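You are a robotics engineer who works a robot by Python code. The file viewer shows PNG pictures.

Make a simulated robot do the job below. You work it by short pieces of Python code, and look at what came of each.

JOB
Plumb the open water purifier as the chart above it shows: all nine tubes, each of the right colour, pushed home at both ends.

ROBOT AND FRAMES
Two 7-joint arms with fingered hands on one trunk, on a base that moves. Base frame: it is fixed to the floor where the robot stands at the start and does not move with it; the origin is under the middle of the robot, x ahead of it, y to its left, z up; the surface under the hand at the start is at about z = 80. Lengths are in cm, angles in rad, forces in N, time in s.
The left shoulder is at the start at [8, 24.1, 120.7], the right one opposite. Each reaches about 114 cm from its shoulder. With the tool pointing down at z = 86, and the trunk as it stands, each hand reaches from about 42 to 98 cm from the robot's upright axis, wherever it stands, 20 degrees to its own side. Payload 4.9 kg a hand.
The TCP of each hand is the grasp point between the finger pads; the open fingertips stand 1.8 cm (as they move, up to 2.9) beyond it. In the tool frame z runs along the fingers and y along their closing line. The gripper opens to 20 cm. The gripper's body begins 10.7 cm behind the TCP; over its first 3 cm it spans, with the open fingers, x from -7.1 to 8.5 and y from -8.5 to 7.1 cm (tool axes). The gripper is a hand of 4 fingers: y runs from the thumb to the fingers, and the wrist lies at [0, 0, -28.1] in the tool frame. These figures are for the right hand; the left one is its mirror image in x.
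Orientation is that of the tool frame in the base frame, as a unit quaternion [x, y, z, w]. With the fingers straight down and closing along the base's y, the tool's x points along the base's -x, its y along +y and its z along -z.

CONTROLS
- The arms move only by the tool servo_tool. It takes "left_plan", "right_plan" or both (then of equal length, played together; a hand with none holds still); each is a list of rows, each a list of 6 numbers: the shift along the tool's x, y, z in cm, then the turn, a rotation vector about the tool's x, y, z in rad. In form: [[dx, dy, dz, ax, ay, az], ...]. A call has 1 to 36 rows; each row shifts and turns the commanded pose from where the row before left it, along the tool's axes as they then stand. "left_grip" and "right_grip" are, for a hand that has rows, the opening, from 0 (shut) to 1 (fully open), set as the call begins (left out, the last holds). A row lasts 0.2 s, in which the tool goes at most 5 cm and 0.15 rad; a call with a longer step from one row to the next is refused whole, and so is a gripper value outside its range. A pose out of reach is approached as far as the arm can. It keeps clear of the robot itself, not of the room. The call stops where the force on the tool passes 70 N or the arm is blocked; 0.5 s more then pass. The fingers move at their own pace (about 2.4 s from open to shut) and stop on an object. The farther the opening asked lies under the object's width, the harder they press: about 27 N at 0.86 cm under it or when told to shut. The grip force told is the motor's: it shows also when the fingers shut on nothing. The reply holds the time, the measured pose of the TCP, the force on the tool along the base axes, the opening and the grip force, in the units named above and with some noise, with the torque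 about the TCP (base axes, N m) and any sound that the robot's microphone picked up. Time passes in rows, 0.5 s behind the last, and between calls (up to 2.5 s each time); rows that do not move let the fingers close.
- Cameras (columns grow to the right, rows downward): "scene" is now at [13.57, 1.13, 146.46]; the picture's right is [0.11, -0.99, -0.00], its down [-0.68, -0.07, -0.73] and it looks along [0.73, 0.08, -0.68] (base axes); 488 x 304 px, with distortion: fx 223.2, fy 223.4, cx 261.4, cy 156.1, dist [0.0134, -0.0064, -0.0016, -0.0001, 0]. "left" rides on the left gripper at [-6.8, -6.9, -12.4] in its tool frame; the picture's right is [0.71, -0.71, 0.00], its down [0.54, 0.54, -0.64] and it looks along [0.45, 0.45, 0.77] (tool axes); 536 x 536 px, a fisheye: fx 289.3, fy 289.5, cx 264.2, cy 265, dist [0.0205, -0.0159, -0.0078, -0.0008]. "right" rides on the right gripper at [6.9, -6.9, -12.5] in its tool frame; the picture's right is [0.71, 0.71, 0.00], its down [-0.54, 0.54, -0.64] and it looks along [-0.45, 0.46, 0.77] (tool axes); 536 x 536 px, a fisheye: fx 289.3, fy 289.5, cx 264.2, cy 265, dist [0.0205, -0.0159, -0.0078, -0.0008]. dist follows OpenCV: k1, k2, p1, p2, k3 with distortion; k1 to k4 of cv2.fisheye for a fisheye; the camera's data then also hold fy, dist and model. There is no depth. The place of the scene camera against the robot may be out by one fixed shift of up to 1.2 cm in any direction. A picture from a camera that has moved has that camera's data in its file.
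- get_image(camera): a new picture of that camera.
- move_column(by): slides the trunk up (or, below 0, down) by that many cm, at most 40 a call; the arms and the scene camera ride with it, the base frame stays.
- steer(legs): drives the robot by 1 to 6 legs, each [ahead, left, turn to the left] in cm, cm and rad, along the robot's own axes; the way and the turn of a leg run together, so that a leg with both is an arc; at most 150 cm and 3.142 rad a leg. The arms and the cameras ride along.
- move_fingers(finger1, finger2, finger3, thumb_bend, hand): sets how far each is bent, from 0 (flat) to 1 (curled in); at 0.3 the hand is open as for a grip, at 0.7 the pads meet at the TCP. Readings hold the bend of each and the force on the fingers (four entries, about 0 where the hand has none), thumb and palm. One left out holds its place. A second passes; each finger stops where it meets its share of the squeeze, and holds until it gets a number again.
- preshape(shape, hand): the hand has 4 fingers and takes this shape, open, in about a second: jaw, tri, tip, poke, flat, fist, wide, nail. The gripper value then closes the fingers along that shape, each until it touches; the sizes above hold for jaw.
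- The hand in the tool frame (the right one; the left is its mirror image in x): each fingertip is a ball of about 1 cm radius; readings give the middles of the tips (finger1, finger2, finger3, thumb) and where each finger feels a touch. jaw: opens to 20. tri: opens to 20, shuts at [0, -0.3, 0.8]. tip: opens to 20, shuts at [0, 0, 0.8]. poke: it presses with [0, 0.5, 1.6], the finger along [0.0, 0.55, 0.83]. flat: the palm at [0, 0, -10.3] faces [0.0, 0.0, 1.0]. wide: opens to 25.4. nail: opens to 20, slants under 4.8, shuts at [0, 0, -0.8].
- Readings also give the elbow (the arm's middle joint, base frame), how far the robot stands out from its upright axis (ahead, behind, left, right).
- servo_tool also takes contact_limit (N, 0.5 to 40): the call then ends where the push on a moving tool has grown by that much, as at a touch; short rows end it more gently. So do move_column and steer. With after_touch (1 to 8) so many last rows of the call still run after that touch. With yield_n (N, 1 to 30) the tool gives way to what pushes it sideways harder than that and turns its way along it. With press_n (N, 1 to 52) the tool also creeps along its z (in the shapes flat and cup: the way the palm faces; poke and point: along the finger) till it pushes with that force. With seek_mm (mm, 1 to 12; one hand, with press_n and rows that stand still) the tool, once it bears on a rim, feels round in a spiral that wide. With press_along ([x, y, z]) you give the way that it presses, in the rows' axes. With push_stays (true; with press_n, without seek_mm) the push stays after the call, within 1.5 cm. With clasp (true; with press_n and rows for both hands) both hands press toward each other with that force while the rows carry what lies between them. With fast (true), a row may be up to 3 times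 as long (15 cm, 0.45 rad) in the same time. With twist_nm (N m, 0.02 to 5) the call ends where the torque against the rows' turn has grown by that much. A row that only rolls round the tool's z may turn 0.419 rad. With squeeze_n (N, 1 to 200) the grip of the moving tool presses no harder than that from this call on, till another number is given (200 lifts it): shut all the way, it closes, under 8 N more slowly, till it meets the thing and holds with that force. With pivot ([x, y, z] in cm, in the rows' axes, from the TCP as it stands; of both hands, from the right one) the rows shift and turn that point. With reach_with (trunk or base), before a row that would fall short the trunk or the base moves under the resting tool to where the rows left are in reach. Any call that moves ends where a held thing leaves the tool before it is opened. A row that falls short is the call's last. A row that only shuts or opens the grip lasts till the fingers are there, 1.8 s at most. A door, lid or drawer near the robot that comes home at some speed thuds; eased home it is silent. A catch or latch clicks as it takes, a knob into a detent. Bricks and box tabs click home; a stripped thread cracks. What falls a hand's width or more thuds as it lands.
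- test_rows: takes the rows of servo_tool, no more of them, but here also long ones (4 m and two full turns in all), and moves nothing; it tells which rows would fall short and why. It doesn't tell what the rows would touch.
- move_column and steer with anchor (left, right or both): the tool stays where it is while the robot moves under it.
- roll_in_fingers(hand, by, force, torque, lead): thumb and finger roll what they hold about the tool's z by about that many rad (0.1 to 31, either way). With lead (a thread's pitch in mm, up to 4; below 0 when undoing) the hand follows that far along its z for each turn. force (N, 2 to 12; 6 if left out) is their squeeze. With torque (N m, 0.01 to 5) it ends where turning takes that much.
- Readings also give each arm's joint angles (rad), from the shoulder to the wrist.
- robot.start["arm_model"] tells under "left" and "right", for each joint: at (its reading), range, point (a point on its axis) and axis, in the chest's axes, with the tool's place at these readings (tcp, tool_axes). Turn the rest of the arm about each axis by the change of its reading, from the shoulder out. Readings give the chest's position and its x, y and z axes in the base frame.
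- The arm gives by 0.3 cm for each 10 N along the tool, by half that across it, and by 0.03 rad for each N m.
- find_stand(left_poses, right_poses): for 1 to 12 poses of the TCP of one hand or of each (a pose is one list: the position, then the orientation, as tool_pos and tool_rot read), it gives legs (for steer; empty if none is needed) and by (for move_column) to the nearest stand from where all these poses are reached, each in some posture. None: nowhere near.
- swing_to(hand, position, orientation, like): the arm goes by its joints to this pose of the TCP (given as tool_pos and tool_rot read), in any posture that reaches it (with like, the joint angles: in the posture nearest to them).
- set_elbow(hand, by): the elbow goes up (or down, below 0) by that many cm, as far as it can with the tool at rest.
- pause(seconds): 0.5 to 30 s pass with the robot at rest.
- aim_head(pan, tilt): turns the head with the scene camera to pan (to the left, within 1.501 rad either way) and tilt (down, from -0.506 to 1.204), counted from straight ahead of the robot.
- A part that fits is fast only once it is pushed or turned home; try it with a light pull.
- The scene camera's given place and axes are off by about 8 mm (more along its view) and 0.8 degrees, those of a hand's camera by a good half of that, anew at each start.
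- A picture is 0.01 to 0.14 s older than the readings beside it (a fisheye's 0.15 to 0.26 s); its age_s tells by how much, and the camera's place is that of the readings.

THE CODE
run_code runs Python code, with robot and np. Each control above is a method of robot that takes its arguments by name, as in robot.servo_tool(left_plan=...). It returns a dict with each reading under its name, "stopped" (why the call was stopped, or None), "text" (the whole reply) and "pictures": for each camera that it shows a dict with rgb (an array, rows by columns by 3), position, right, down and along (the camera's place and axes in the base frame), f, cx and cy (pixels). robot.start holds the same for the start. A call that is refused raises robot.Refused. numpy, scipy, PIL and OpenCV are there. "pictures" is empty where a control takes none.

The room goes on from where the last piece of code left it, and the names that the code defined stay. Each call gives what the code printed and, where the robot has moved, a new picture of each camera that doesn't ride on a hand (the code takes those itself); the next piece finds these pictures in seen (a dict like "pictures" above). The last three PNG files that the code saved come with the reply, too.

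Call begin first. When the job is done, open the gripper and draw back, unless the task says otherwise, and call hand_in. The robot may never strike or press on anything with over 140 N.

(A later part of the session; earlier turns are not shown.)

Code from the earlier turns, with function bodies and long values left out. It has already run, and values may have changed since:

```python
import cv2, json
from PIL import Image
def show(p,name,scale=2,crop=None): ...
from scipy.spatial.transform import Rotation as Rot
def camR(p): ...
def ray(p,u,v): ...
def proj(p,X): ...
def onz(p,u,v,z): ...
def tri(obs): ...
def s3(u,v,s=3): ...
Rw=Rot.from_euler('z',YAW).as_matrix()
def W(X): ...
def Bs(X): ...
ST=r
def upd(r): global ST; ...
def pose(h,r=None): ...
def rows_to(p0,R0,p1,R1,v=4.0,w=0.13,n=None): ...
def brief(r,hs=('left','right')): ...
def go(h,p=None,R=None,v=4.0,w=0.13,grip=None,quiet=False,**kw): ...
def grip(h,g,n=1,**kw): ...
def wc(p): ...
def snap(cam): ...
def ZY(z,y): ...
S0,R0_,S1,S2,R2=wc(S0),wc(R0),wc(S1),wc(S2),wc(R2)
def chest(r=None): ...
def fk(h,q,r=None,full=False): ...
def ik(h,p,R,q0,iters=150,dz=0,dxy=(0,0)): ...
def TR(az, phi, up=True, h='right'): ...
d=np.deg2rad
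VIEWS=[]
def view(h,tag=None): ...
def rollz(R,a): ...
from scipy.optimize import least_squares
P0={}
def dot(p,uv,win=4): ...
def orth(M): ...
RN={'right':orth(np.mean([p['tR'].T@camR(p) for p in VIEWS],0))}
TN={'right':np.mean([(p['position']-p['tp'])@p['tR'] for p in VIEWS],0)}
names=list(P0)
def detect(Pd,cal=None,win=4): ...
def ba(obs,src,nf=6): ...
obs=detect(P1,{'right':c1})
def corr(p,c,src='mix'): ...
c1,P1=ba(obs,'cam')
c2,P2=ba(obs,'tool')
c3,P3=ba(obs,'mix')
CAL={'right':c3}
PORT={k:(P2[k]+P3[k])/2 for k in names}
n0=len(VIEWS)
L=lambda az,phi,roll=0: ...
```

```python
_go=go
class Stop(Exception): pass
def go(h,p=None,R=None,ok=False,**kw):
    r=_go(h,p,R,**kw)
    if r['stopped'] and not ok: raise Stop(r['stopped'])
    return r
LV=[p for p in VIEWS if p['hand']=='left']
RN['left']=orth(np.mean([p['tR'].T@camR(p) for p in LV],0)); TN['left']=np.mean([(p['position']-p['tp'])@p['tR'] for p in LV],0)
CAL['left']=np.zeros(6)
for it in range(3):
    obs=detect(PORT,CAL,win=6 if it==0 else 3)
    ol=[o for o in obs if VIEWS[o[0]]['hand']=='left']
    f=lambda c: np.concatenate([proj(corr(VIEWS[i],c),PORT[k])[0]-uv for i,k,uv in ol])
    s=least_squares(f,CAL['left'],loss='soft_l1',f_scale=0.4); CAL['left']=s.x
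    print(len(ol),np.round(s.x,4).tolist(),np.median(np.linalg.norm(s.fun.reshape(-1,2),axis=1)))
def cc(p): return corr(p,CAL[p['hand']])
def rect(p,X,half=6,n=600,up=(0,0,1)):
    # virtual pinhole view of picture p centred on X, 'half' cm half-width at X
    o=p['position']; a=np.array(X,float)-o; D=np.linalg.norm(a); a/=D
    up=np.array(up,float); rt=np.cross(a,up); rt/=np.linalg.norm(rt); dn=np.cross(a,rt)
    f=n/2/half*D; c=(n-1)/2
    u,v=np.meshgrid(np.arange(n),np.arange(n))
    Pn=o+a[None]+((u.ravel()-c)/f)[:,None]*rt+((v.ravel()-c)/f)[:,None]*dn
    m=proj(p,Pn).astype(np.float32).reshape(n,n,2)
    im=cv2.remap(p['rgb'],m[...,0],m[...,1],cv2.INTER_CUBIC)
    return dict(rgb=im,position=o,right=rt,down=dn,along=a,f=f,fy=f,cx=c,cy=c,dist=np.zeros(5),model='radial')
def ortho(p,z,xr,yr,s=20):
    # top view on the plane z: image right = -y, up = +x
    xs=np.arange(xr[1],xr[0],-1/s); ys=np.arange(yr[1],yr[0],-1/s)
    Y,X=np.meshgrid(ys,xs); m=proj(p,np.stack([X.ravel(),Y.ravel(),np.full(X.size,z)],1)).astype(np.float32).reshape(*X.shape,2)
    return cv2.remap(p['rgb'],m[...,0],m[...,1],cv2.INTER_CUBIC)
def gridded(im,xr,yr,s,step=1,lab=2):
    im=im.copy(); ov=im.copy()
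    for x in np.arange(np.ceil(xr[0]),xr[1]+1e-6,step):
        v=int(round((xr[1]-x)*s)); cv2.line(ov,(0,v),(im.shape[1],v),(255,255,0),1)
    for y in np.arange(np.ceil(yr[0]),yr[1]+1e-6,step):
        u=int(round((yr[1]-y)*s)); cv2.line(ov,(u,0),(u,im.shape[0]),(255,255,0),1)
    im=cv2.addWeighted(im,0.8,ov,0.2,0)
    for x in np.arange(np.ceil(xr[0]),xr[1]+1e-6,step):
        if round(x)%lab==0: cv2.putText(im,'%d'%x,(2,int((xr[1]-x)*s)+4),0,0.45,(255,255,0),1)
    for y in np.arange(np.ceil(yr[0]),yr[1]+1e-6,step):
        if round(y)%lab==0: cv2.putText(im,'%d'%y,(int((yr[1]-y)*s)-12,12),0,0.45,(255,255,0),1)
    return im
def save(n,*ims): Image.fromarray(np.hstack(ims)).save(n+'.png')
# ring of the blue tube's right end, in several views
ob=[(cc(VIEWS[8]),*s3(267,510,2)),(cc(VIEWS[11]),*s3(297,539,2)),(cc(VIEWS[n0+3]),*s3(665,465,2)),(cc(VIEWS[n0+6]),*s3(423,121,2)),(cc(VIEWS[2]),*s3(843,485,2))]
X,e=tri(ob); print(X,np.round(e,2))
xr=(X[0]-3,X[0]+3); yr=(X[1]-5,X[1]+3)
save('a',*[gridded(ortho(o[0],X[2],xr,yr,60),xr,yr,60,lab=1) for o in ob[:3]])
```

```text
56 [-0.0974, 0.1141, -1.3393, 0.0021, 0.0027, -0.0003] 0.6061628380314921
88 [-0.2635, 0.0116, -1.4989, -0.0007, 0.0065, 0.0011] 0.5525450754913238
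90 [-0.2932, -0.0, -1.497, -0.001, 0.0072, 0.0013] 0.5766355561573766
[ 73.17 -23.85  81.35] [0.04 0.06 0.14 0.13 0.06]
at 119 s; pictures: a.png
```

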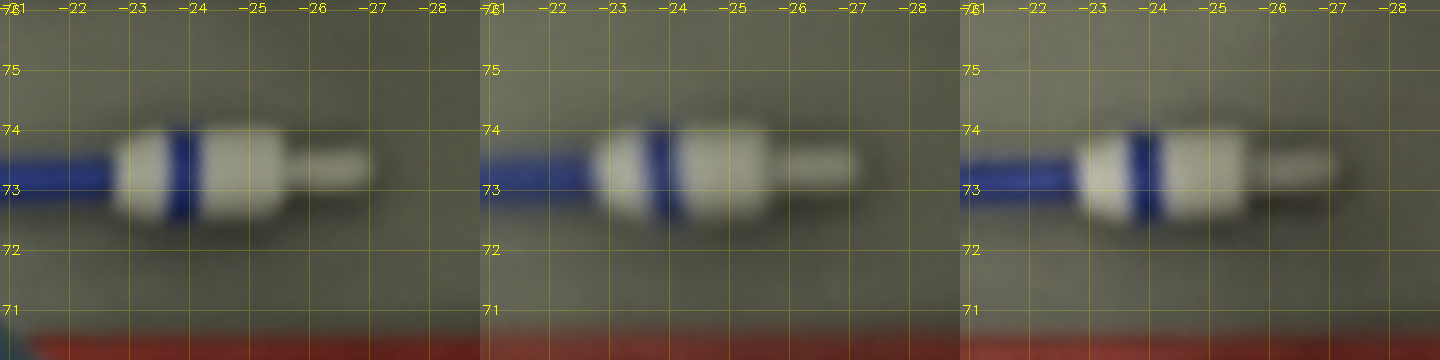

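```python
xr=(46,94); yr=(-62,32)
S2c=S2
save('a',gridded(ortho(S2,81.2,xr,yr,15),xr,yr,15,step=2,lab=4))
save('b',gridded(ortho(cc(VIEWS[n0]),81.2,xr,yr,15),xr,yr,15,step=2,lab=4))
R2['hand']='right'; 
save('c',gridded(ortho(corr(R2,CAL['right'],'cam'),81.2,xr,yr,15),xr,yr,15,step=2,lab=4))
```

```text
at 119 s; pictures: a.png, b.png, c.png
```

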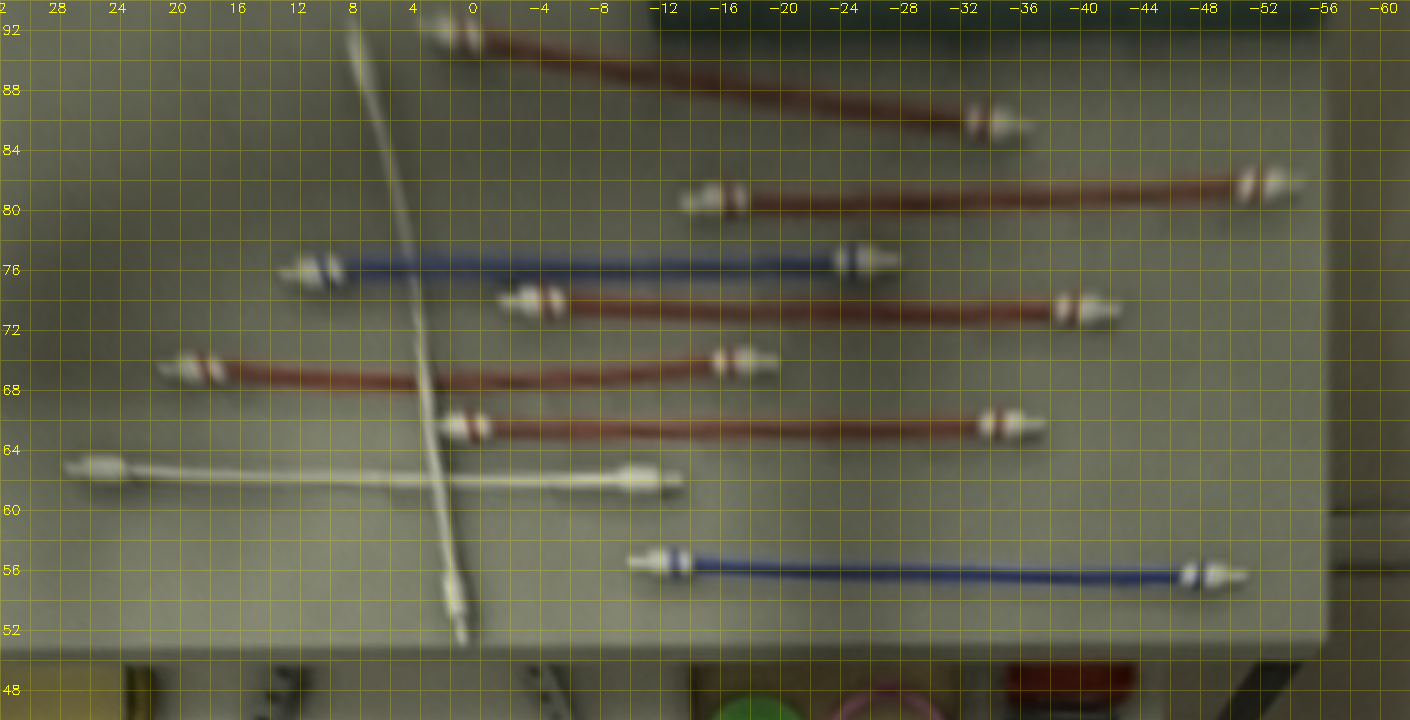

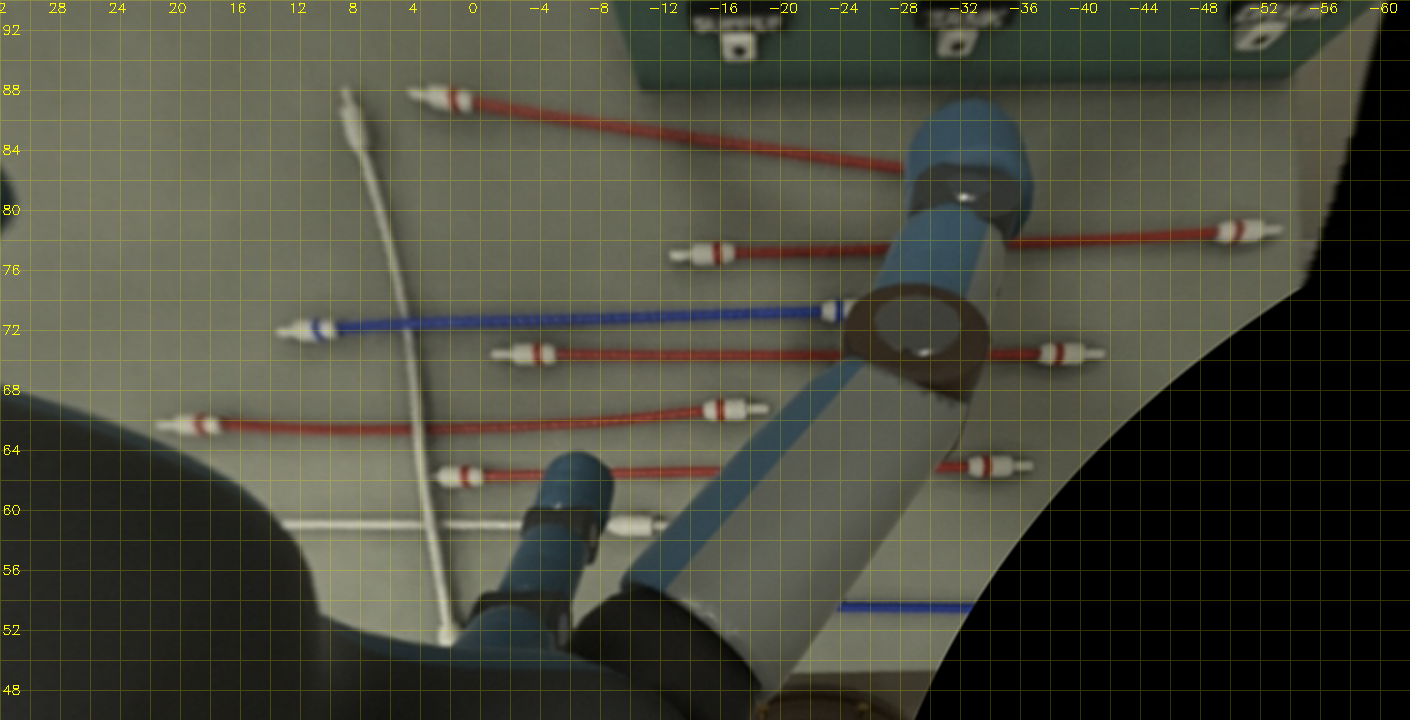

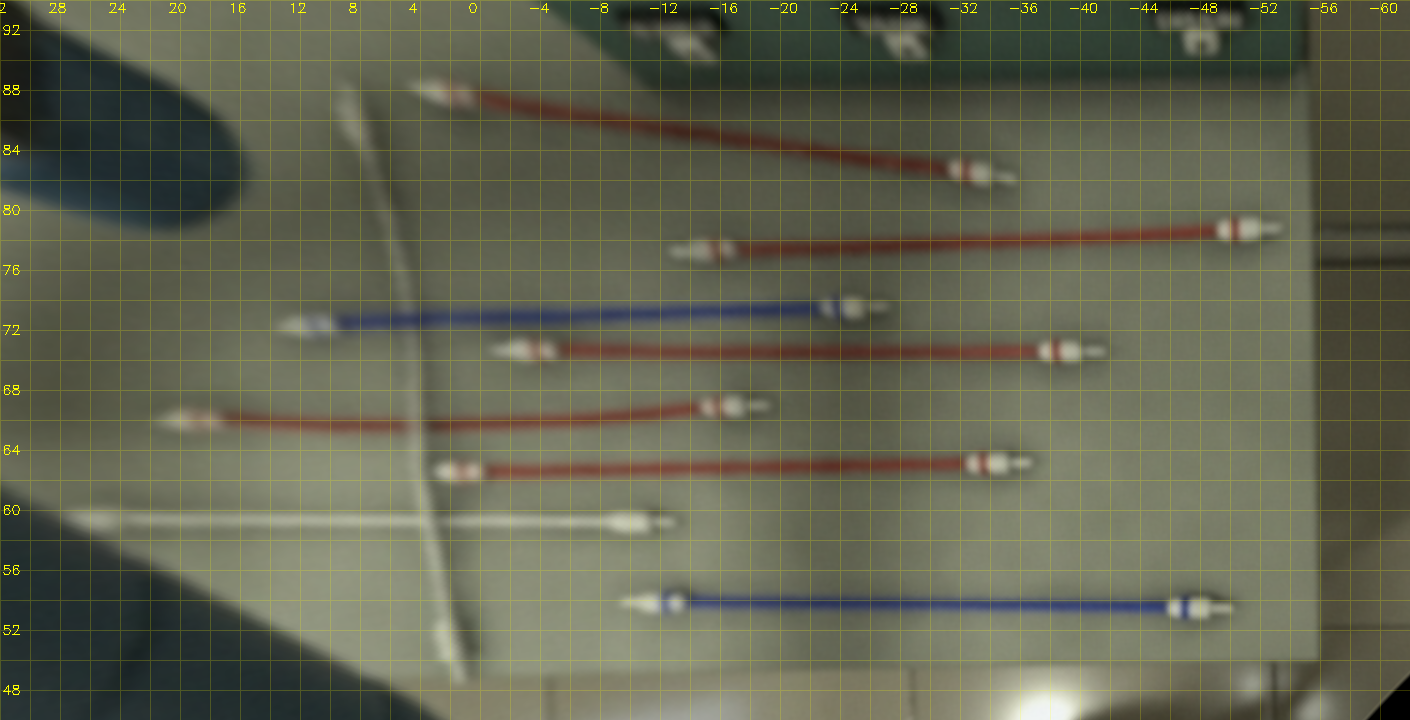

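```python
def toolcam(h):
    p=dict([v for v in VIEWS if v['hand']==h][0]); c=CAL[h]
    p['position']=TN[h]+RN[h]@c[:3]; Rn=RN[h]@Rot.from_rotvec(c[3:6]).as_matrix(); p['right'],p['down'],p['along']=Rn.T
    return p
TC={h:toolcam(h) for h in ('left','right')}
print(TC['right']['position'],TC['left']['position'])
def onplane(p,u,v,n,c):
    o,dd=ray(p,u,v); n=np.array(n,float); return o+dd*(c-o@n)/(dd@n)
for nm,uv in dict(pip_open=(478,183),dip_open=(445,124),pip1=(335,264),dip1=(246,311),pip09=(342,260),dip09=(264,281),pip066=(398,216),dip066=(335,202)).items():
    print(nm,onplane(TC['right'],*uv,[0,1,0],-1.05))
ims2=[]
for h,p in (('right',VIEWS[8]),('left',VIEWS[n0+3])):
    im=cv2.resize(p['rgb'],None,fx=1.5,fy=1.5,interpolation=cv2.INTER_CUBIC)
    for t in p['tips']:
        dv=t-TC[h]['position']; D=np.linalg.norm(dv); e1=np.cross(dv,[0,0,1]); e1/=np.linalg.norm(e1); e2=np.cross(dv/D,e1)
        for uv in proj(TC[h],[t+np.cos(a)*e1+np.sin(a)*e2 for a in np.linspace(0,6.28,30)]):
            cv2.circle(im,tuple(int(round(x)) for x in (uv+.5)*1.5-.5),1,(255,255,0),-1)
    ims2.append(im)
save('a',*ims2)
```

```text
[  6.73  -7.13 -12.46] [ -7.68  -7.23 -13.57]
pip_open [ 9.39 -1.05 -5.9 ]
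dip_open [10.67 -1.05 -2.07]
pip1 [ 4.07 -1.05 -5.07]
dip1 [-0.41 -1.05 -4.41]
pip09 [ 4.36 -1.05 -5.11]
dip09 [ 0.67 -1.05 -3.35]
pip066 [ 6.72 -1.05 -4.91]
dip066 [ 4.91 -1.05 -1.69]
at 119 s; pictures: a.png
```

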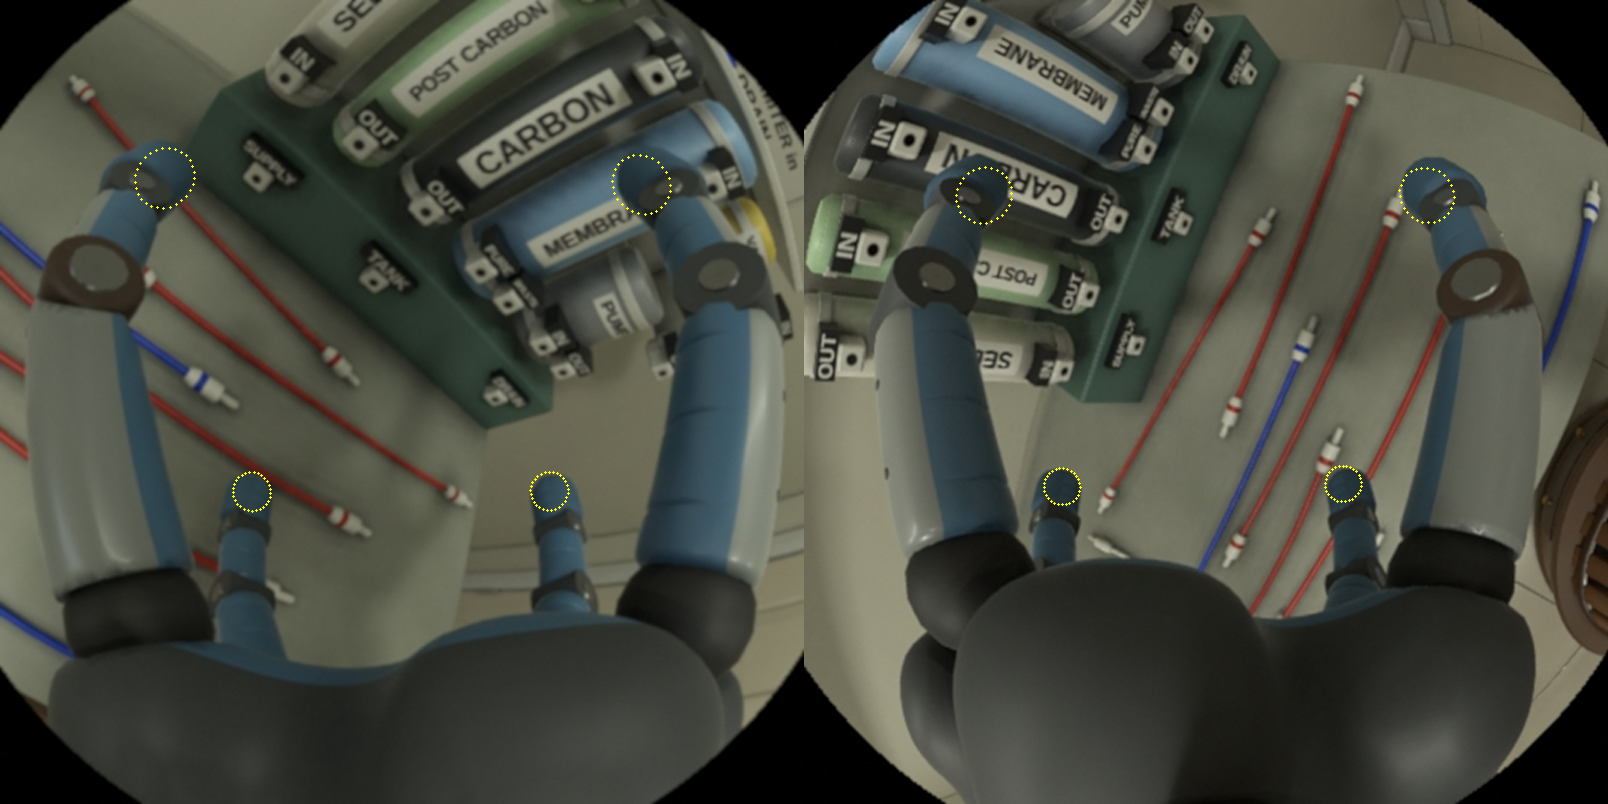

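```python
def elb(): print('elbows',W(ST['left_elbow']),W(ST['right_elbow']),'q',ST['left_joint angles'],ST['right_joint angles'])
def test(h,*poses):
    p0,R0=pose(h); rows=[]
    for p,R in poses:
        rows+=rows_to(p0,R0,p,R,v=8,w=0.26); p0,R0=np.array(p,float),R
    t=robot.test_rows(**{h+'_plan':rows[:36]}); print(t['text'])
def fingers(h,f1=None,f2=None,f3=None,th=None,maxn=6,quiet=False):
    a={k:v for k,v in dict(finger1=f1,finger2=f2,finger3=f3,thumb_bend=th).items() if v is not None}
    r=upd(robot.move_fingers(hand=h,**a)); last=np.array(r[h+'_fingertips'])
    for i in range(maxn):
        r=upd(robot.pause(seconds=0.5)); t=np.array(r[h+'_fingertips'])
        if np.abs(t-last).max()<0.04: break
        last=t
    if not quiet: print(h,r[h+'_fingertips'],r[h+'_bend'],r[h+'_finger forces'],r['t'])
    return r
go('left',[62,-5,112],L(-20,40,1.3)); elb()
go('left',[62,14,108],L(-45,35)); elb()
fingers('right',1.0,0.5,0.5,0.5)
fingers('right',None,None,0.88,None)
fingers('right',None,0.645,None,0.645)
test('right',([66,-40,105],TR(d(45),d(52))),([77,-16,88],TR(d(90),d(52))))
```

```text
left: p=[ 61.72  -4.81 112.18] z=[ 0.72 -0.26 -0.64] y=[0.67 0.04 0.74] F=[-0.16 -0.16  0.5 ] w=20.02 ff=[0.1, 0.0, 0.1, 0.0, 0.0, 0.0]
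t=121.3 stopped=None ["left joints allow a turn about the tool's z of: [1.92, -2.618]", 'stops so far: 1']
elbows [ 31.53 -33.27 112.04] [ 20.61 -70.76  93.79] q [-0.993, 1.122, 1.374, 2.499, -0.445, -2.019, -1.038] [1.091, 0.534, -0.721, 2.447, 0.579, -1.855, 1.761]
left: p=[ 62.15  14.18 107.94] z=[ 0.58 -0.58 -0.58] y=[ 0.71  0.71 -0.  ] F=[ 0.16 -0.79  0.2 ] w=20.02 ff=[0.0, 0.0, 0.0, 0.0, 0.1, 0.0]
t=124.2 stopped=None ["left joints allow a turn about the tool's z of: [1.92, -4.014]", 'stops so far: 1']
elbows [ 48.85  -6.26 143.34] [ 20.61 -70.95  93.56] q [-0.206, 1.892, 1.965, 2.068, -1.192, -1.908, -1.033] [1.096, 0.532, -0.721, 2.449, 0.581, -1.854, 1.759]
right [[-2.68, -0.03, -5.74], [0.07, 5.98, 0.9], [-6.03, 0.05, 0.77], [0.02, -6.06, 0.8]] [1.0, 0.5, 0.5, 0.5] [0.0, 0.0, 0.0, 0.0, 0.0, 0.0] 128.8
right [[-2.59, -0.05, -5.81], [0.07, 5.98, 0.9], [1.64, 0.04, -2.28], [0.02, -6.06, 0.8]] [1.0, 0.5, 0.85, 0.5] [0.1, 0.1, 0.0, 0.0, 0.0, 0.0] 132.0
right [[-2.59, -0.05, -5.81], [-0.02, 2.47, 0.81], [1.64, 0.04, -2.28], [0.0, -1.96, 0.51]] [1.0, 0.64, 0.85, 0.65] [0.0, 0.0, 0.0, 0.0, 0.0, 0.1] 134.8
every row is in reach
right fingertips at the last pose, as now bent (base frame): [[79.8, 3.7, 91.1], [80.3, 10.3, 87.4], [78.1, 8.9, 90.9], [76.1, 8.7, 87.7]]
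at 135 s; pictures: scene
```

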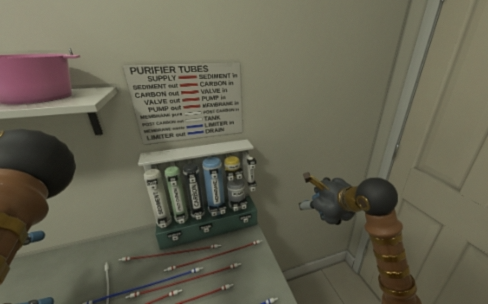

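```python
def quat(R): return [float(x) for x in Rot.from_matrix(Rw@R).as_quat()]
def swing(h,p,R,like=None):
    a=dict(hand=h,position=[float(x) for x in Bs(p)],orientation=quat(R))
    if like is not None: a['like']=[float(x) for x in like]
    r=upd(robot.swing_to(**a)); brief(r,(h,)); return r
pL,RL=np.array([62,18,115.]),L(-45,45)
for q0 in ([0.9,1.4,-1.2,2.0,1.0,-1.4,0.5],[0.9,1.4,-1.2,2.0,1.0,-1.4,2.5]):
    print(ik('left',pL,RL,q0))
for b in [0.6,0.62,0.64,0.66,0.68,0.70,0.66,0.64,0.62,0.6]:
    r=fingers('right',None,b,None,b,quiet=True); print(b,r['right_fingertips'][1],r['right_fingertips'][3],r['right_bend'],r['t'])
```

```text
(array([ 1.44,  1.06, -1.03,  1.99,  1.58, -1.51,  1.18]), np.float64(1.5311613537878345e-15), array([ 14.57,  37.71, 110.88]), np.float64(0.4282643259416221))
(array([ 1.44,  1.06, -1.03,  1.99,  1.58, -1.51,  1.18]), np.float64(6.387695532795757e-16), array([ 14.56,  37.73, 110.9 ]), np.float64(0.42785873734339885))
0.6 [-0.06, 3.49, 0.85] [0.02, -2.97, 0.46] [1.0, 0.6, 0.85, 0.61] 136.1
0.62 [0.08, 3.06, 0.78] [-0.04, -2.5, 0.57] [1.0, 0.62, 0.85, 0.62] 137.5
0.64 [-0.01, 2.49, 0.78] [-0.02, -1.99, 0.46] [1.0, 0.64, 0.85, 0.64] 138.9
0.66 [0.0, 1.99, 0.76] [0.09, -1.61, 0.53] [1.0, 0.66, 0.85, 0.66] 140.3
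0.68 [-0.04, 1.52, 0.78] [-0.01, -1.17, 0.55] [1.0, 0.68, 0.85, 0.69] 141.7
0.7 [0.0, 1.02, 0.82] [0.01, -0.68, 0.63] [1.0, 0.69, 0.85, 0.71] 143.1
0.66 [-0.03, 1.99, 0.86] [-0.05, -1.46, 0.55] [1.0, 0.66, 0.85, 0.68] 145.1
0.64 [-0.06, 2.54, 0.82] [0.07, -2.02, 0.49] [1.0, 0.64, 0.85, 0.65] 146.8
0.62 [-0.07, 2.98, 0.82] [0.0, -2.46, 0.53] [1.0, 0.62, 0.85, 0.63] 148.1
0.6 [-0.11, 3.41, 0.81] [0.04, -3.08, 0.49] [1.0, 0.6, 0.85, 0.61] 149.5
at 150 s; pictures: scene
```

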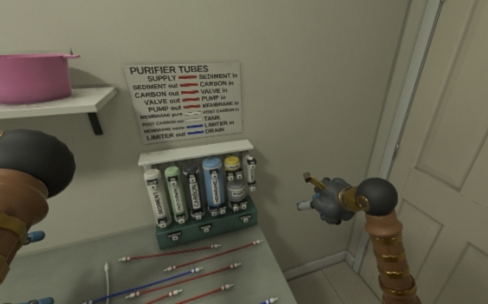

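```python
go('left',[60,24,114],L(-45,45)); elb()
swing('left',[62,24,115],L(-45,45),like=[1.44,1.06,-1.03,1.99,1.58,-1.51,1.18]); elb()
fingers('right',None,0.5,None,0.5)
fingers('right',0.5,None,0.5,None)
fingers('right',None,None,None,1.0)
fingers('right',None,0.88,None,None)
for b in [0.6,0.64,0.66,0.68,0.70,0.66,0.64]:
    r=fingers('right',b,None,b,None,quiet=True); print(b,r['right_fingertips'],r['right_bend'],r['t'])
show(snap('right'),'a',1.5)
```

```text
left: p=[ 59.84  23.97 113.97] z=[ 0.5  -0.5  -0.71] y=[ 0.7   0.71 -0.  ] F=[ 0.66 -0.22  0.6 ] w=20.02 ff=[0.0, 0.1, 0.0, 0.0, 0.0, 0.1]
t=151.2 stopped=None ["left joints allow a turn about the tool's z of: [2.094, -3.84]", 'stops so far: 1']
elbows [ 47.75  -1.28 147.08] [ 20.63 -71.    93.56] q [-0.093, 1.969, 1.815, 1.929, -1.429, -1.876, -0.962] [1.093, 0.534, -0.719, 2.45, 0.581, -1.859, 1.765]
Traceback (most recent call last):
  File "code22", line 3, in <module>
    swing('left',[62,24,115],L(-45,45),like=[1.44,1.06,-1.03,1.99,1.58,-1.51,1.18]); elb()
    ~~~~~^^^^^^^^^^^^^^^^^^^^^^^^^^^^^^^^^^^^^^^^^^^^^^^^^^^^^^^^^^^^^^^^^^^^^^^^^^
  File "code21", line 6, in swing
    r=upd(robot.swing_to(**a)); brief(r,(h,)); return r
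          ~~~~~~~~~~~~~~^^^^^
Refused: it found no way there; nothing moved
at 151 s; pictures: scene
```

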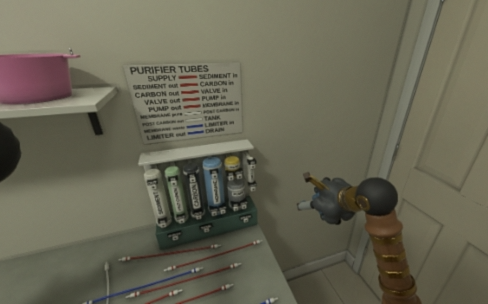

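```python
go('left',[78,20,116],L(0,20)); elb()
sol=ik('left',[78,20,116],L(0,20),[0.9,1.2,-1.2,2.0,0.5,-1.4,0.5]); print(sol)
try:
    swing('left',[78,20,116],L(0,20),like=sol[0]); elb()
except robot.Refused as e: print(e)
fingers('right',None,0.5,None,0.5)
fingers('right',0.5,None,0.5,None)
fingers('right',None,None,None,1.0)
fingers('right',None,0.88,None,None)
for b in [0.6,0.64,0.66,0.68,0.70,0.66,0.64]:
    r=fingers('right',b,None,b,None,quiet=True); print(b,r['right_fingertips'],r['right_bend'],r['t'])
show(snap('right'),'a',1.5)
```

```text
left: p=[ 77.96  19.99 116.13] z=[ 0.94  0.   -0.34] y=[-0.  1. -0.] F=[0.92 1.17 0.6 ] w=20.02 ff=[0.0, 0.0, 0.0, 0.1, 0.0, 0.0]
t=153.2 stopped=None ["left joints allow a turn about the tool's z of: [4.189, -3.665]", 'stops so far: 1']
elbows [ 46.12 -17.6  143.69] [ 20.6  -71.25  93.88] q [-0.466, 1.894, 1.915, 2.093, -0.433, -1.403, -0.417] [1.091, 0.538, -0.719, 2.452, 0.583, -1.861, 1.766]
(array([ 0.66,  0.51, -0.27,  2.08,  0.46, -1.35,  1.44]), np.float64(1.0905552688503788e-15), array([26.35, 12.95, 93.46]), np.float64(0.4899920854956963))
it found no way there; nothing moved
right [[-2.59, -0.05, -5.81], [-0.01, 5.94, 0.76], [1.64, 0.04, -2.28], [0.06, -5.95, 0.83]] [1.0, 0.5, 0.85, 0.5] [0.1, 0.1, 0.0, 0.1, 0.0, 0.1] 155.4
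right [[6.05, 0.0, 0.77], [-0.01, 5.94, 0.76], [-5.87, -0.04, 0.88], [0.06, -5.95, 0.83]] [0.5, 0.5, 0.5, 0.5] [0.0, 0.1, 0.0, 0.0, 0.1, 0.0] 159.7
right [[6.05, 0.0, 0.77], [-0.01, 5.94, 0.76], [-5.87, -0.04, 0.88], [0.02, 3.39, -4.93]] [0.5, 0.5, 0.5, 0.98] [0.1, 0.0, 0.1, 0.0, 0.1, 0.1] 164.0
right [[6.05, 0.0, 0.77], [-0.04, 0.01, -1.21], [-5.87, -0.04, 0.88], [0.01, 3.43, -5.07]] [0.5, 0.78, 0.5, 1.0] [0.0, 0.0, 0.0, 0.0, 0.0, 0.1] 167.3
0.6 [[3.51, -0.11, 0.81], [0.04, -0.42, -1.41], [-3.49, -0.04, 0.83], [0.09, 3.26, -5.21]] [0.6, 0.8, 0.6, 1.0] 171.6
0.64 [[2.53, 0.0, 0.86], [-0.04, -0.36, -1.53], [-2.53, 0.03, 0.78], [0.09, 3.26, -5.21]] [0.64, 0.8, 0.64, 1.0] 173.1
0.66 [[2.04, -0.08, 0.93], [0.03, -0.4, -1.47], [-2.08, 0.02, 0.75], [0.01, 3.24, -5.32]] [0.66, 0.8, 0.66, 1.0] 176.6
0.68 [[1.49, -0.02, 0.97], [0.03, -0.4, -1.47], [-1.54, 0.0, 0.82], [0.01, 3.24, -5.32]] [0.68, 0.8, 0.68, 1.0] 178.4
0.7 [[0.96, 0.03, 0.74], [0.03, -0.4, -1.47], [-1.01, 0.07, 0.79], [0.01, 3.24, -5.32]] [0.7, 0.8, 0.7, 1.0] 180.2
0.66 [[2.04, 0.12, 0.8], [-0.04, -0.67, -1.64], [-1.98, -0.02, 0.8], [0.01, 3.24, -5.32]] [0.66, 0.81, 0.66, 1.0] 183.0
0.64 [[2.49, 0.03, 0.73], [-0.04, -0.67, -1.64], [-2.51, 0.01, 0.82], [0.01, 3.24, -5.32]] [0.64, 0.81, 0.64, 1.0] 184.8
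at 185 s; pictures: scene, a.png
```

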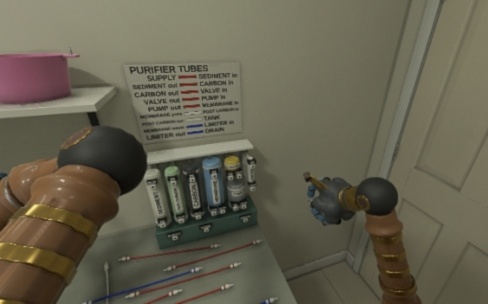

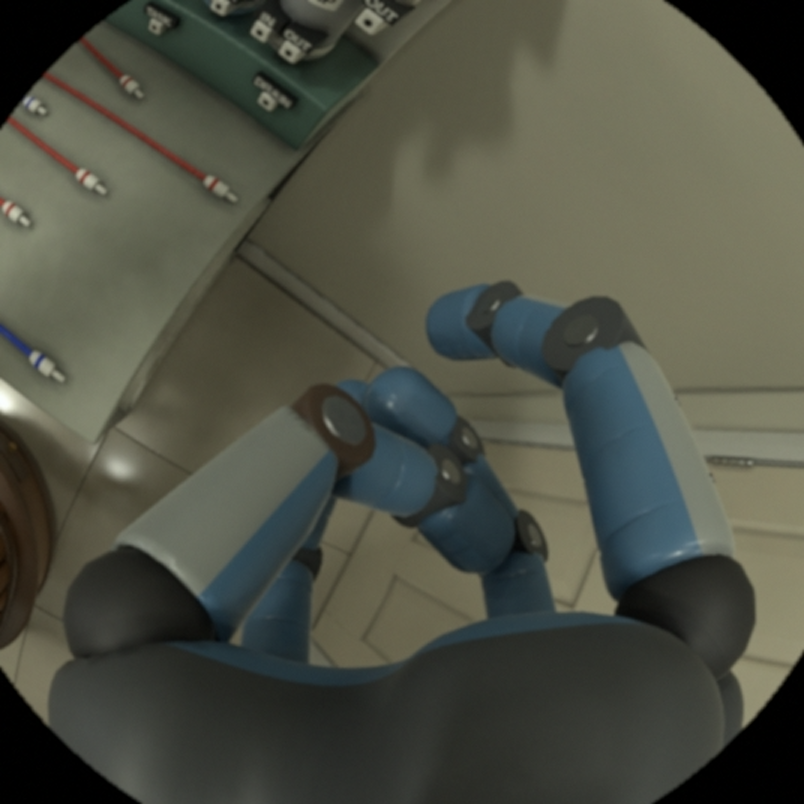

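```python
fingers('right',0.5,0.5,0.5,None); fingers('right',None,None,None,0.5)
fingers('right',1.0,None,None,None); fingers('right',None,None,0.9,None)
def selfmotion(h,dpsi,p=None,R=None,q0=None):
    # follow the arm's self-motion from q0 by small steps
    q=np.array(q0 if q0 is not None else ST[h+'_joint angles'],float); p0,R0,P,_=fk(h,q,full=True)
    out=[]
    for s in range(int(abs(dpsi)/0.05)):
        pos,Rt,P,Ax=fk(h,q,full=True)
        J=np.vstack([np.cross(Ax,pos-P).T/30,Ax.T]); n=np.linalg.svd(J)[2][-1]
        if s==0: n*=np.sign(n[2])*np.sign(dpsi)
        elif n@nl<0: n=-n
        nl=n; e=np.r_[(p0-pos)/30,Rot.from_matrix(R0@Rt.T).as_rotvec()]
        q=q+n*0.05+np.linalg.pinv(J)@e; out.append((q.copy(),P[3].copy()))
    return out
for q,e in selfmotion('left',-6)[::10]: print(q,e)
r=upd(robot.set_elbow(hand='left',by=-25)); brief(r,('left',)); elb()
```

```text
right [[5.9, 0.06, 0.8], [-0.01, 5.94, 0.86], [-5.99, -0.01, 0.89], [-0.02, 3.34, -4.85]] [0.5, 0.5, 0.5, 0.99] [0.0, 0.0, 0.1, 0.0, 0.1, 0.0] 187.7
right [[5.9, 0.06, 0.8], [-0.01, 5.94, 0.86], [-5.99, -0.01, 0.89], [0.05, -5.98, 0.82]] [0.5, 0.5, 0.5, 0.5] [0.1, 0.0, 0.1, 0.0, 0.0, 0.0] 190.9
right [[-2.59, 0.0, -5.68], [-0.01, 5.94, 0.86], [-5.99, -0.01, 0.89], [0.05, -5.98, 0.82]] [1.0, 0.5, 0.5, 0.5] [0.0, 0.0, 0.0, 0.0, 0.0, 0.0] 194.7
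right [[-2.62, 0.04, -5.9], [-0.01, 5.94, 0.86], [1.61, 0.01, -2.59], [0.05, -5.98, 0.82]] [1.0, 0.5, 0.86, 0.5] [0.1, 0.0, 0.0, 0.0, 0.0, 0.0] 198.0
[-0.48  1.87  1.89  2.09 -0.42 -1.41 -0.39] [ 45.95 -17.42 143.52]
[-0.54  1.58  1.69  2.09 -0.29 -1.53 -0.09] [ 46.45 -20.99 131.68]
[-0.55  1.28  1.49  2.09 -0.13 -1.59  0.22] [ 45.04 -20.65 119.41]
[-0.49  1.    1.28  2.09  0.03 -1.61  0.53] [ 42.01 -16.63 108.49]
[-0.35  0.76  1.01  2.09  0.18 -1.58  0.81] [ 38.05 -10.07 100.42]
[-0.12  0.6   0.69  2.09  0.29 -1.52  1.03] [34.19 -2.99 95.79]
[ 0.16  0.51  0.34  2.09  0.37 -1.46  1.2 ] [31.    3.24 93.75]
[ 0.46  0.49 -0.02  2.09  0.43 -1.4   1.35] [28.3   8.78 93.17]
[ 0.76  0.52 -0.38  2.09  0.48 -1.33  1.49] [25.69 14.33 93.68]
[ 1.04  0.62 -0.74  2.09  0.53 -1.24  1.67] [22.85 20.67 95.62]
[ 1.26  0.79 -1.05  2.09  0.56 -1.12  1.89] [ 19.72  28.14 100.11]
[ 1.39  1.04 -1.31  2.09  0.56 -0.96  2.17] [ 17.04  35.45 108.09]
left: p=[ 78.17  20.07 116.13] z=[ 0.94 -0.   -0.34] y=[ 0.  1. -0.] F=[-0.41  0.35  0.4 ] w=20.02 ff=[0.0, 0.0, 0.0, 0.0, 0.0, 0.0]
t=200.2 stopped=None ['stops so far: 1']
elbows [ 45.41 -20.75 119.4 ] [ 20.96 -70.9   93.91] q [-0.548, 1.314, 1.508, 2.091, -0.155, -1.588, 0.188] [1.087, 0.538, -0.714, 2.452, 0.585, -1.862, 1.766]
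at 200 s; pictures: scene
```

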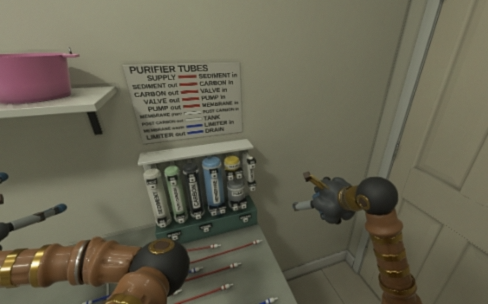

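```python
r=upd(robot.set_elbow(hand='left',by=-24)); brief(r,('left',)); elb()
try:
    swing('left',[78,20,116],L(0,20),like=[1.26,0.79,-1.05,2.09,0.56,-1.12,1.89]); elb()
except robot.Refused as e: print(e)
```

```text
left: p=[ 78.08  20.05 116.22] z=[ 0.94 -0.   -0.34] y=[ 0.  1. -0.] F=[-0.5  -0.57  0.5 ] w=20.02 ff=[0.0, 0.0, 0.0, 0.0, 0.1, 0.0]
t=202.9 stopped=None ['stops so far: 1']
elbows [34.39 -2.54 95.57] [ 20.42 -70.85  93.97] q [-0.129, 0.604, 0.7, 2.091, 0.286, -1.525, 1.023] [1.089, 0.534, -0.717, 2.45, 0.581, -1.859, 1.763]
left: p=[ 77.91  19.95 116.06] z=[ 0.94 -0.   -0.34] y=[ 0.  1. -0.] F=[0.54 0.03 0.2 ] w=20.01 ff=[0.1, 0.1, 0.0, 0.0, 0.0, 0.0]
t=208.8 stopped=None ['stops so far: 1']
elbows [ 19.35  28.94 100.69] [ 20.67 -71.24  93.7 ] q [1.258, 0.791, -1.056, 2.094, 0.562, -1.119, 1.887] [1.087, 0.536, -0.717, 2.449, 0.581, -1.859, 1.765]
at 209 s; pictures: scene
```

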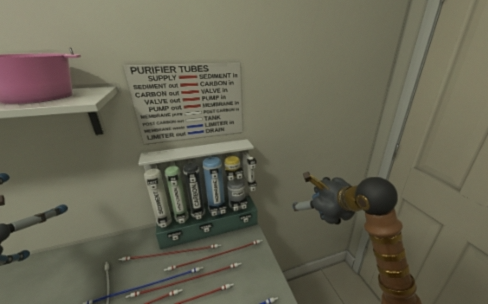

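```python
PHI=d(52); RX=Rot.from_euler('x',-0.08).as_matrix(); PP=np.array([0,0,0.65])
def GR(az,phi=None): return TR(az,PHI if phi is None else phi)@RX
def tcp(pin,R): return np.array(pin,float)-R@PP
def cam(h):
    upd(robot.pause(seconds=0.5))
    p=snap(h); p['tp'],p['tR']=pose(h); p['hand']=h; return cc(p)
fingers('right',None,0.645,None,0.625)
go('left',[72,10,99],L(-55,25)); 
go('right',[68,-40,102],GR(d(50))); elb()
R=GR(d(92)); go('right',tcp([77.2,-15.8,86],R),R); elb()
pr=cam('right'); pl=cam('left')
xr=(73,81); yr=(-21,-11)
save('a',gridded(ortho(pr,81.2,xr,yr,60),xr,yr,60,lab=1),gridded(ortho(pl,81.2,xr,yr,60),xr,yr,60,lab=1))
save('b',pr['rgb'],rect(pl,[77,-16,84],8,536)['rgb'])
```

```text
right [[-2.62, 0.04, -5.9], [0.01, 2.55, 0.76], [1.61, 0.01, -2.59], [-0.04, -2.44, 0.48]] [1.0, 0.64, 0.86, 0.63] [0.1, 0.1, 0.0, 0.1, 0.0, 0.0] 211.2
left: p=[71.91 10.21 98.98] z=[ 0.52 -0.74 -0.42] y=[ 0.82  0.57 -0.  ] F=[-0.26  1.45  0.3 ] w=20.01 ff=[0.0, 0.0, 0.0, 0.1, 0.1, 0.0]
t=213.3 stopped=None ["left joints allow a turn about the tool's z of: [3.491, -2.443]", 'stops so far: 1']
right: p=[ 67.82 -39.91 102.05] z=[ 0.45  0.42 -0.79] y=[ 0.73 -0.68  0.06] F=[ 0.29 -0.41 -0.2 ] w=5.8 ff=[0.0, 0.1, 0.1, 0.0, 0.0, 0.0]
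t=215.9 stopped=None ["right joints allow a turn about the tool's z of: [1.745, -5.411]", 'stops so far: 1']
elbows [ 16.46  30.5  101.03] [ 28.8  -68.06  96.36] q [1.363, 0.817, -1.246, 1.684, 1.707, -1.147, 0.618] [0.796, 0.641, -0.927, 2.133, 0.834, -1.723, 1.405]
right: p=[ 77.45 -16.33  86.47] z=[ 0.06  0.61 -0.79] y=[ 1.   -0.01  0.06] F=[ 0.76 -0.25  0.5 ] w=5.8 ff=[0.1, 0.0, 0.1, 0.1, 0.0, 0.0]
t=218.0 stopped=None ["right joints allow a turn about the tool's z of: [2.443, -3.665]", 'stops so far: 1']
elbows [ 16.56  30.57 100.83] [ 41.27 -56.54 102.95] q [1.365, 0.817, -1.246, 1.691, 1.703, -1.147, 0.623] [0.297, 0.857, -0.974, 1.278, 1.176, -1.326, 0.637]
at 219 s; pictures: scene, a.png, b.png
```

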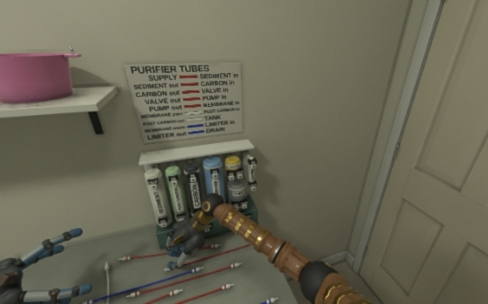

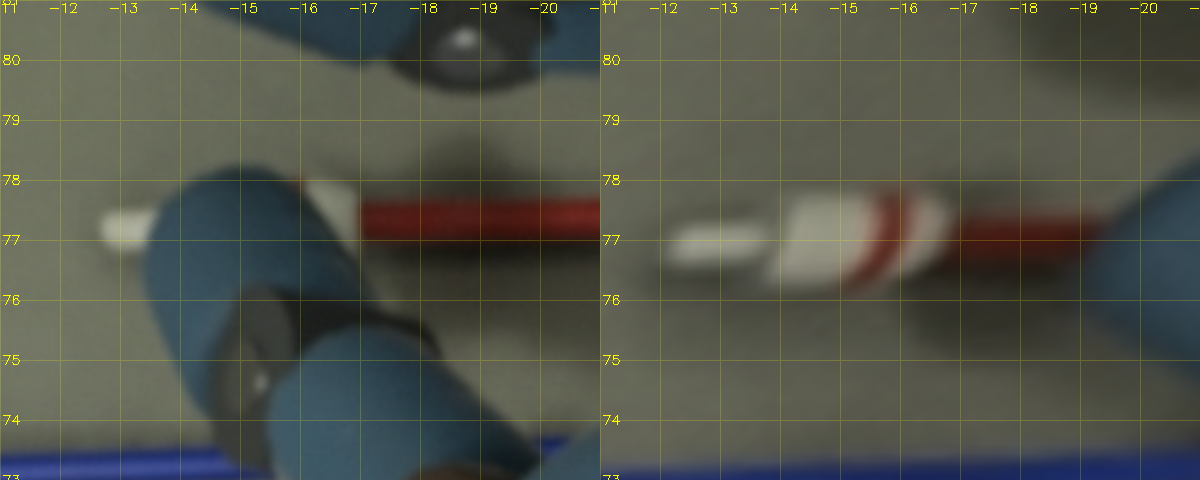

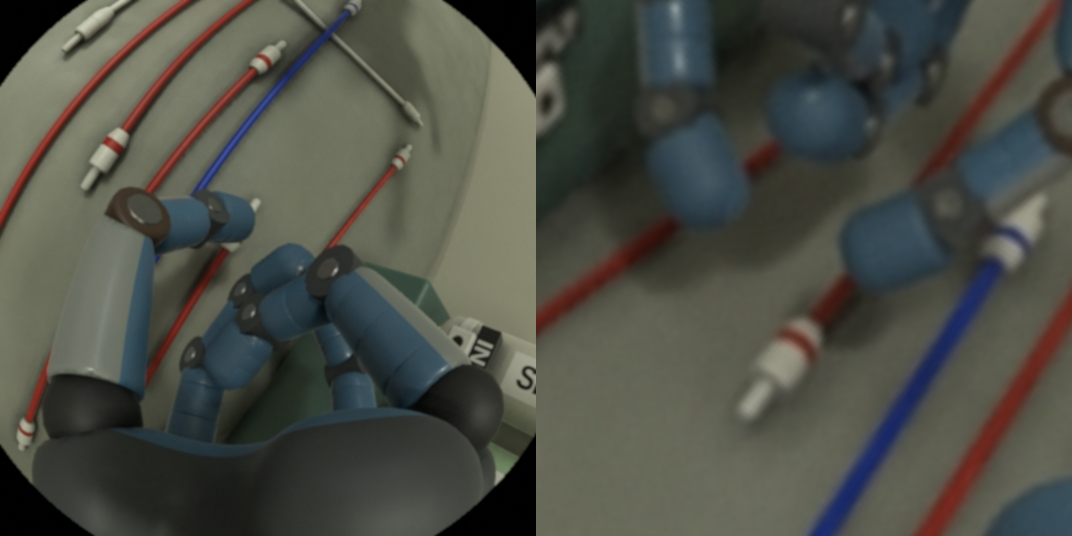

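```python
def tipsW(h='right'):
    p,R=pose(h); return p+np.array(ST[h+'_fingertips'])@R.T
def pin(h='right'):
    p,R=pose(h); return p+R@PP
R=GR(d(91.5)); go('right',tcp([77.25,-15.7,82.6],R),R); print(pin())
go('right',tcp([77.25,-15.7,82.6],R),R); print(pin())
r=go('right',tcp([77.25,-15.7,80.6],R),R,v=0.15,contact_limit=3,ok=True); print(pin()); print(tipsW()); print(r['text'][-900:])
pr=cam('right'); pl=cam('left')
save('b',pr['rgb'],rect(pl,[77,-16,82],5,536)['rgb'])
```

```text
right: p=[ 77.02 -15.97  83.06] z=[ 0.06  0.62 -0.79] y=[ 1.   -0.03  0.06] F=[ 0.44 -0.57 -0.9 ] w=5.8 ff=[0.0, 0.0, 0.0, 0.1, 0.0, 0.0]
t=219.6 stopped=None ["right joints allow a turn about the tool's z of: [2.443, -3.665]", 'stops so far: 1']
[ 77.06 -15.57  82.55]
right: p=[ 77.14 -15.97  83.15] z=[ 0.07  0.62 -0.78] y=[ 1.   -0.02  0.07] F=[-0.47  0.16  0.  ] w=5.8 ff=[0.0, 0.1, 0.0, 0.0, 0.0, 0.0]
t=220.9 stopped=None ["right joints allow a turn about the tool's z of: [2.443, -3.665]", 'stops so far: 1']
[ 77.19 -15.57  82.64]
right: p=[ 77.5  -16.42  81.77] z=[ 0.06  0.62 -0.78] y=[ 1.   -0.03  0.06] F=[0.63 0.   1.  ] w=5.26 ff=[0.0, 0.9, 0.0, 0.1, 0.0, 0.0]
t=223.8 stopped=stopped in row 12 (right hand): the force on the tool changed by as much as was asked; the commanded pose now lies on the row's line, as far along as the tool got ["right joints allow a turn about the tool's z of: [2.443, -3.491]", 'stops so far: 1', "stopped in row 12 (right hand): the force on the tool changed by as much as was asked; the commanded pose now lies on the row's line, as far along as the tool got"]
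[ 77.54 -16.02  81.26]
[[ 77.21 -22.14  84.76]
 [ 80.06 -15.93  81.3 ]
 [ 77.31 -16.77  84.79]
 [ 75.27 -16.39  81.75]]
e: 0.5
right_shape: fingers
right_bend: [1.0, 0.64, 0.86, 0.64]
right_finger forces: [0.0, 0.9, 0.0, 0.1, 0.0, 0.0]
right_fingertips: [[-2.62, 0.04, -5.9], [0.05, 2.51, 0.84], [1.61, 0.01, -2.59], [0.05, -2.23, -0.11]]
right_touch: [-, [-0.57, 2.27, 1.97], -, -]
right_joint angles: [0.279, 0.813, -0.963, 1.206, 1.161, -1.271, 0.571]
right_elbow: [55.53, -40.07, 101.66]
right joints allow a turn about the tool's z of: [2.443, -3.491]
trunk travel left (down, up): [-32.4, 51.6]
robot x, y, heading: [6.66, -25.17, 0.329]
stands out: [86.8, 30.0, 65.5, 39.2]
chest position: [6.78, -24.45, 130.62]
chest axes: [[0.9476, 0.3195, -0.0045], [-0.3195, 0.9476, -0.0017], [0.0037, 0.0031, 1.0]]
head pan, tilt: [-0.351, 0.45]
stops so far: 1
stopped in row 12 (right hand): the force on the tool changed by as much as was asked; the commanded pose now lies on the row's line, as far along as the tool got
at 225 s; pictures: scene, b.png
```

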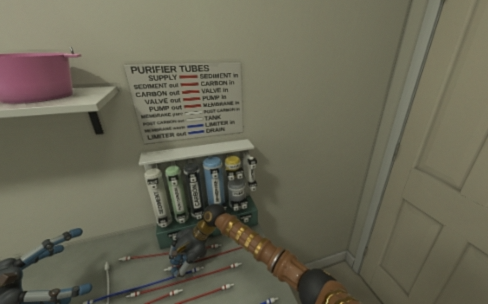

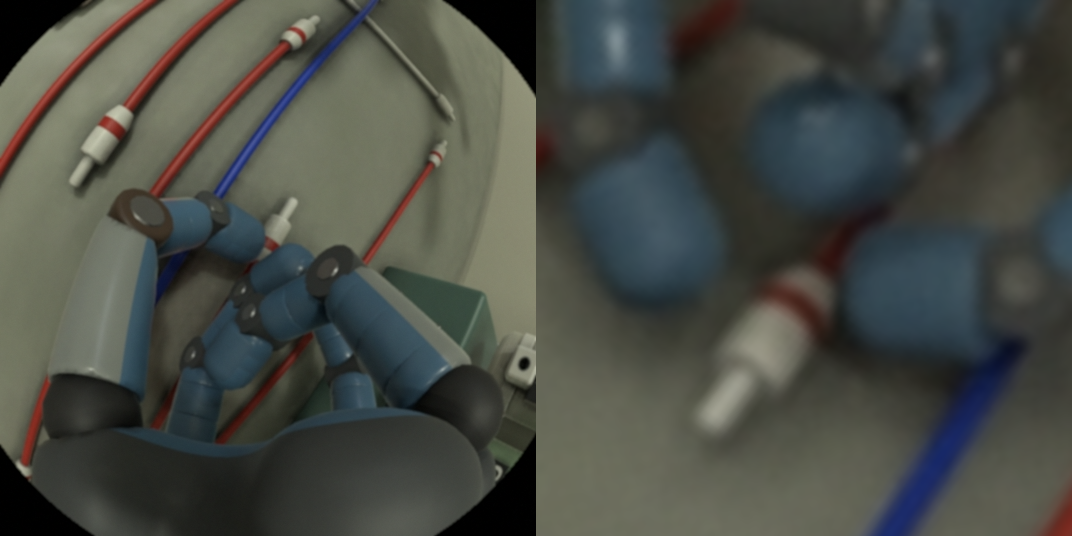

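```python
p,R=pose('right'); go('right',p+[0,0,8],R)
fingers('right',None,0.5,None,0.5)
fingers('right',0.5,None,0.5,None)
fingers('right',None,1.0,None,None)
ims=[]
for b in [0.7,0.8,0.9,1.0]:
    fingers('right',None,None,None,b); 
    if b>0.75: ims.append(cam('right')['rgb'])
fingers('right',0.645,None,0.645,None)
pr=cam('right'); pl=cam('left')
save('a',*ims)
save('b',pr['rgb'],rect(pl,pin()+[0,-2,2],8,536)['rgb'])
```

```text
right: p=[ 77.58 -16.79  89.62] z=[ 0.07  0.62 -0.78] y=[ 1.   -0.03  0.06] F=[-0.35 -0.1  -0.8 ] w=5.07 ff=[0.0, 0.0, 0.1, 0.1, 0.0, 0.0]
t=226.3 stopped=None ["right joints allow a turn about the tool's z of: [2.443, -3.665]", 'stops so far: 1']
right [[-2.62, 0.04, -5.9], [-0.05, 6.04, 0.85], [1.61, 0.01, -2.59], [-0.09, -6.0, 0.87]] [1.0, 0.5, 0.86, 0.5] [0.0, 0.0, 0.0, 0.1, 0.1, 0.1] 229.2
right [[5.89, 0.1, 0.79], [-0.05, 6.04, 0.85], [-5.88, -0.01, 0.82], [-0.09, -6.0, 0.87]] [0.5, 0.5, 0.5, 0.5] [0.0, 0.1, 0.1, 0.0, 0.0, 0.0] 232.9
right [[5.89, 0.1, 0.79], [0.03, -2.6, -5.7], [-5.88, -0.01, 0.82], [-0.09, -6.0, 0.87]] [0.5, 1.0, 0.5, 0.5] [0.1, 0.0, 0.0, 0.0, 0.1, 0.0] 236.7
right [[5.89, 0.1, 0.79], [0.03, -2.6, -5.7], [-5.88, -0.01, 0.82], [-0.03, -0.93, 0.78]] [0.5, 1.0, 0.5, 0.7] [0.0, 0.0, 0.0, 0.1, 0.1, 0.1] 239.0
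right [[5.89, 0.1, 0.79], [0.03, -2.39, -5.71], [-5.88, -0.01, 0.82], [-0.01, 0.94, -0.74]] [0.5, 1.0, 0.5, 0.79] [0.0, 0.0, 0.1, 0.0, 0.0, 0.1] 240.3
right [[5.89, 0.1, 0.79], [-0.02, -2.5, -5.95], [-5.88, -0.01, 0.82], [-0.02, 1.56, -1.62]] [0.5, 1.0, 0.5, 0.85] [0.0, 0.0, 0.0, 0.0, 0.1, 0.0] 242.2
right [[5.89, 0.1, 0.79], [0.03, -2.45, -6.27], [-5.88, -0.01, 0.82], [-0.02, 2.02, -2.63]] [0.5, 1.0, 0.5, 0.92] [0.0, 0.0, 0.1, 0.1, 0.0, 0.1] 246.8
right [[2.47, 0.04, 0.75], [-0.03, -2.27, -6.3], [-2.51, 0.0, 0.81], [-0.02, 2.14, -2.72]] [0.64, 1.0, 0.64, 0.86] [0.0, 0.1, 0.1, 0.1, 0.0, 0.0] 250.1
at 251 s; pictures: scene, a.png, b.png
```

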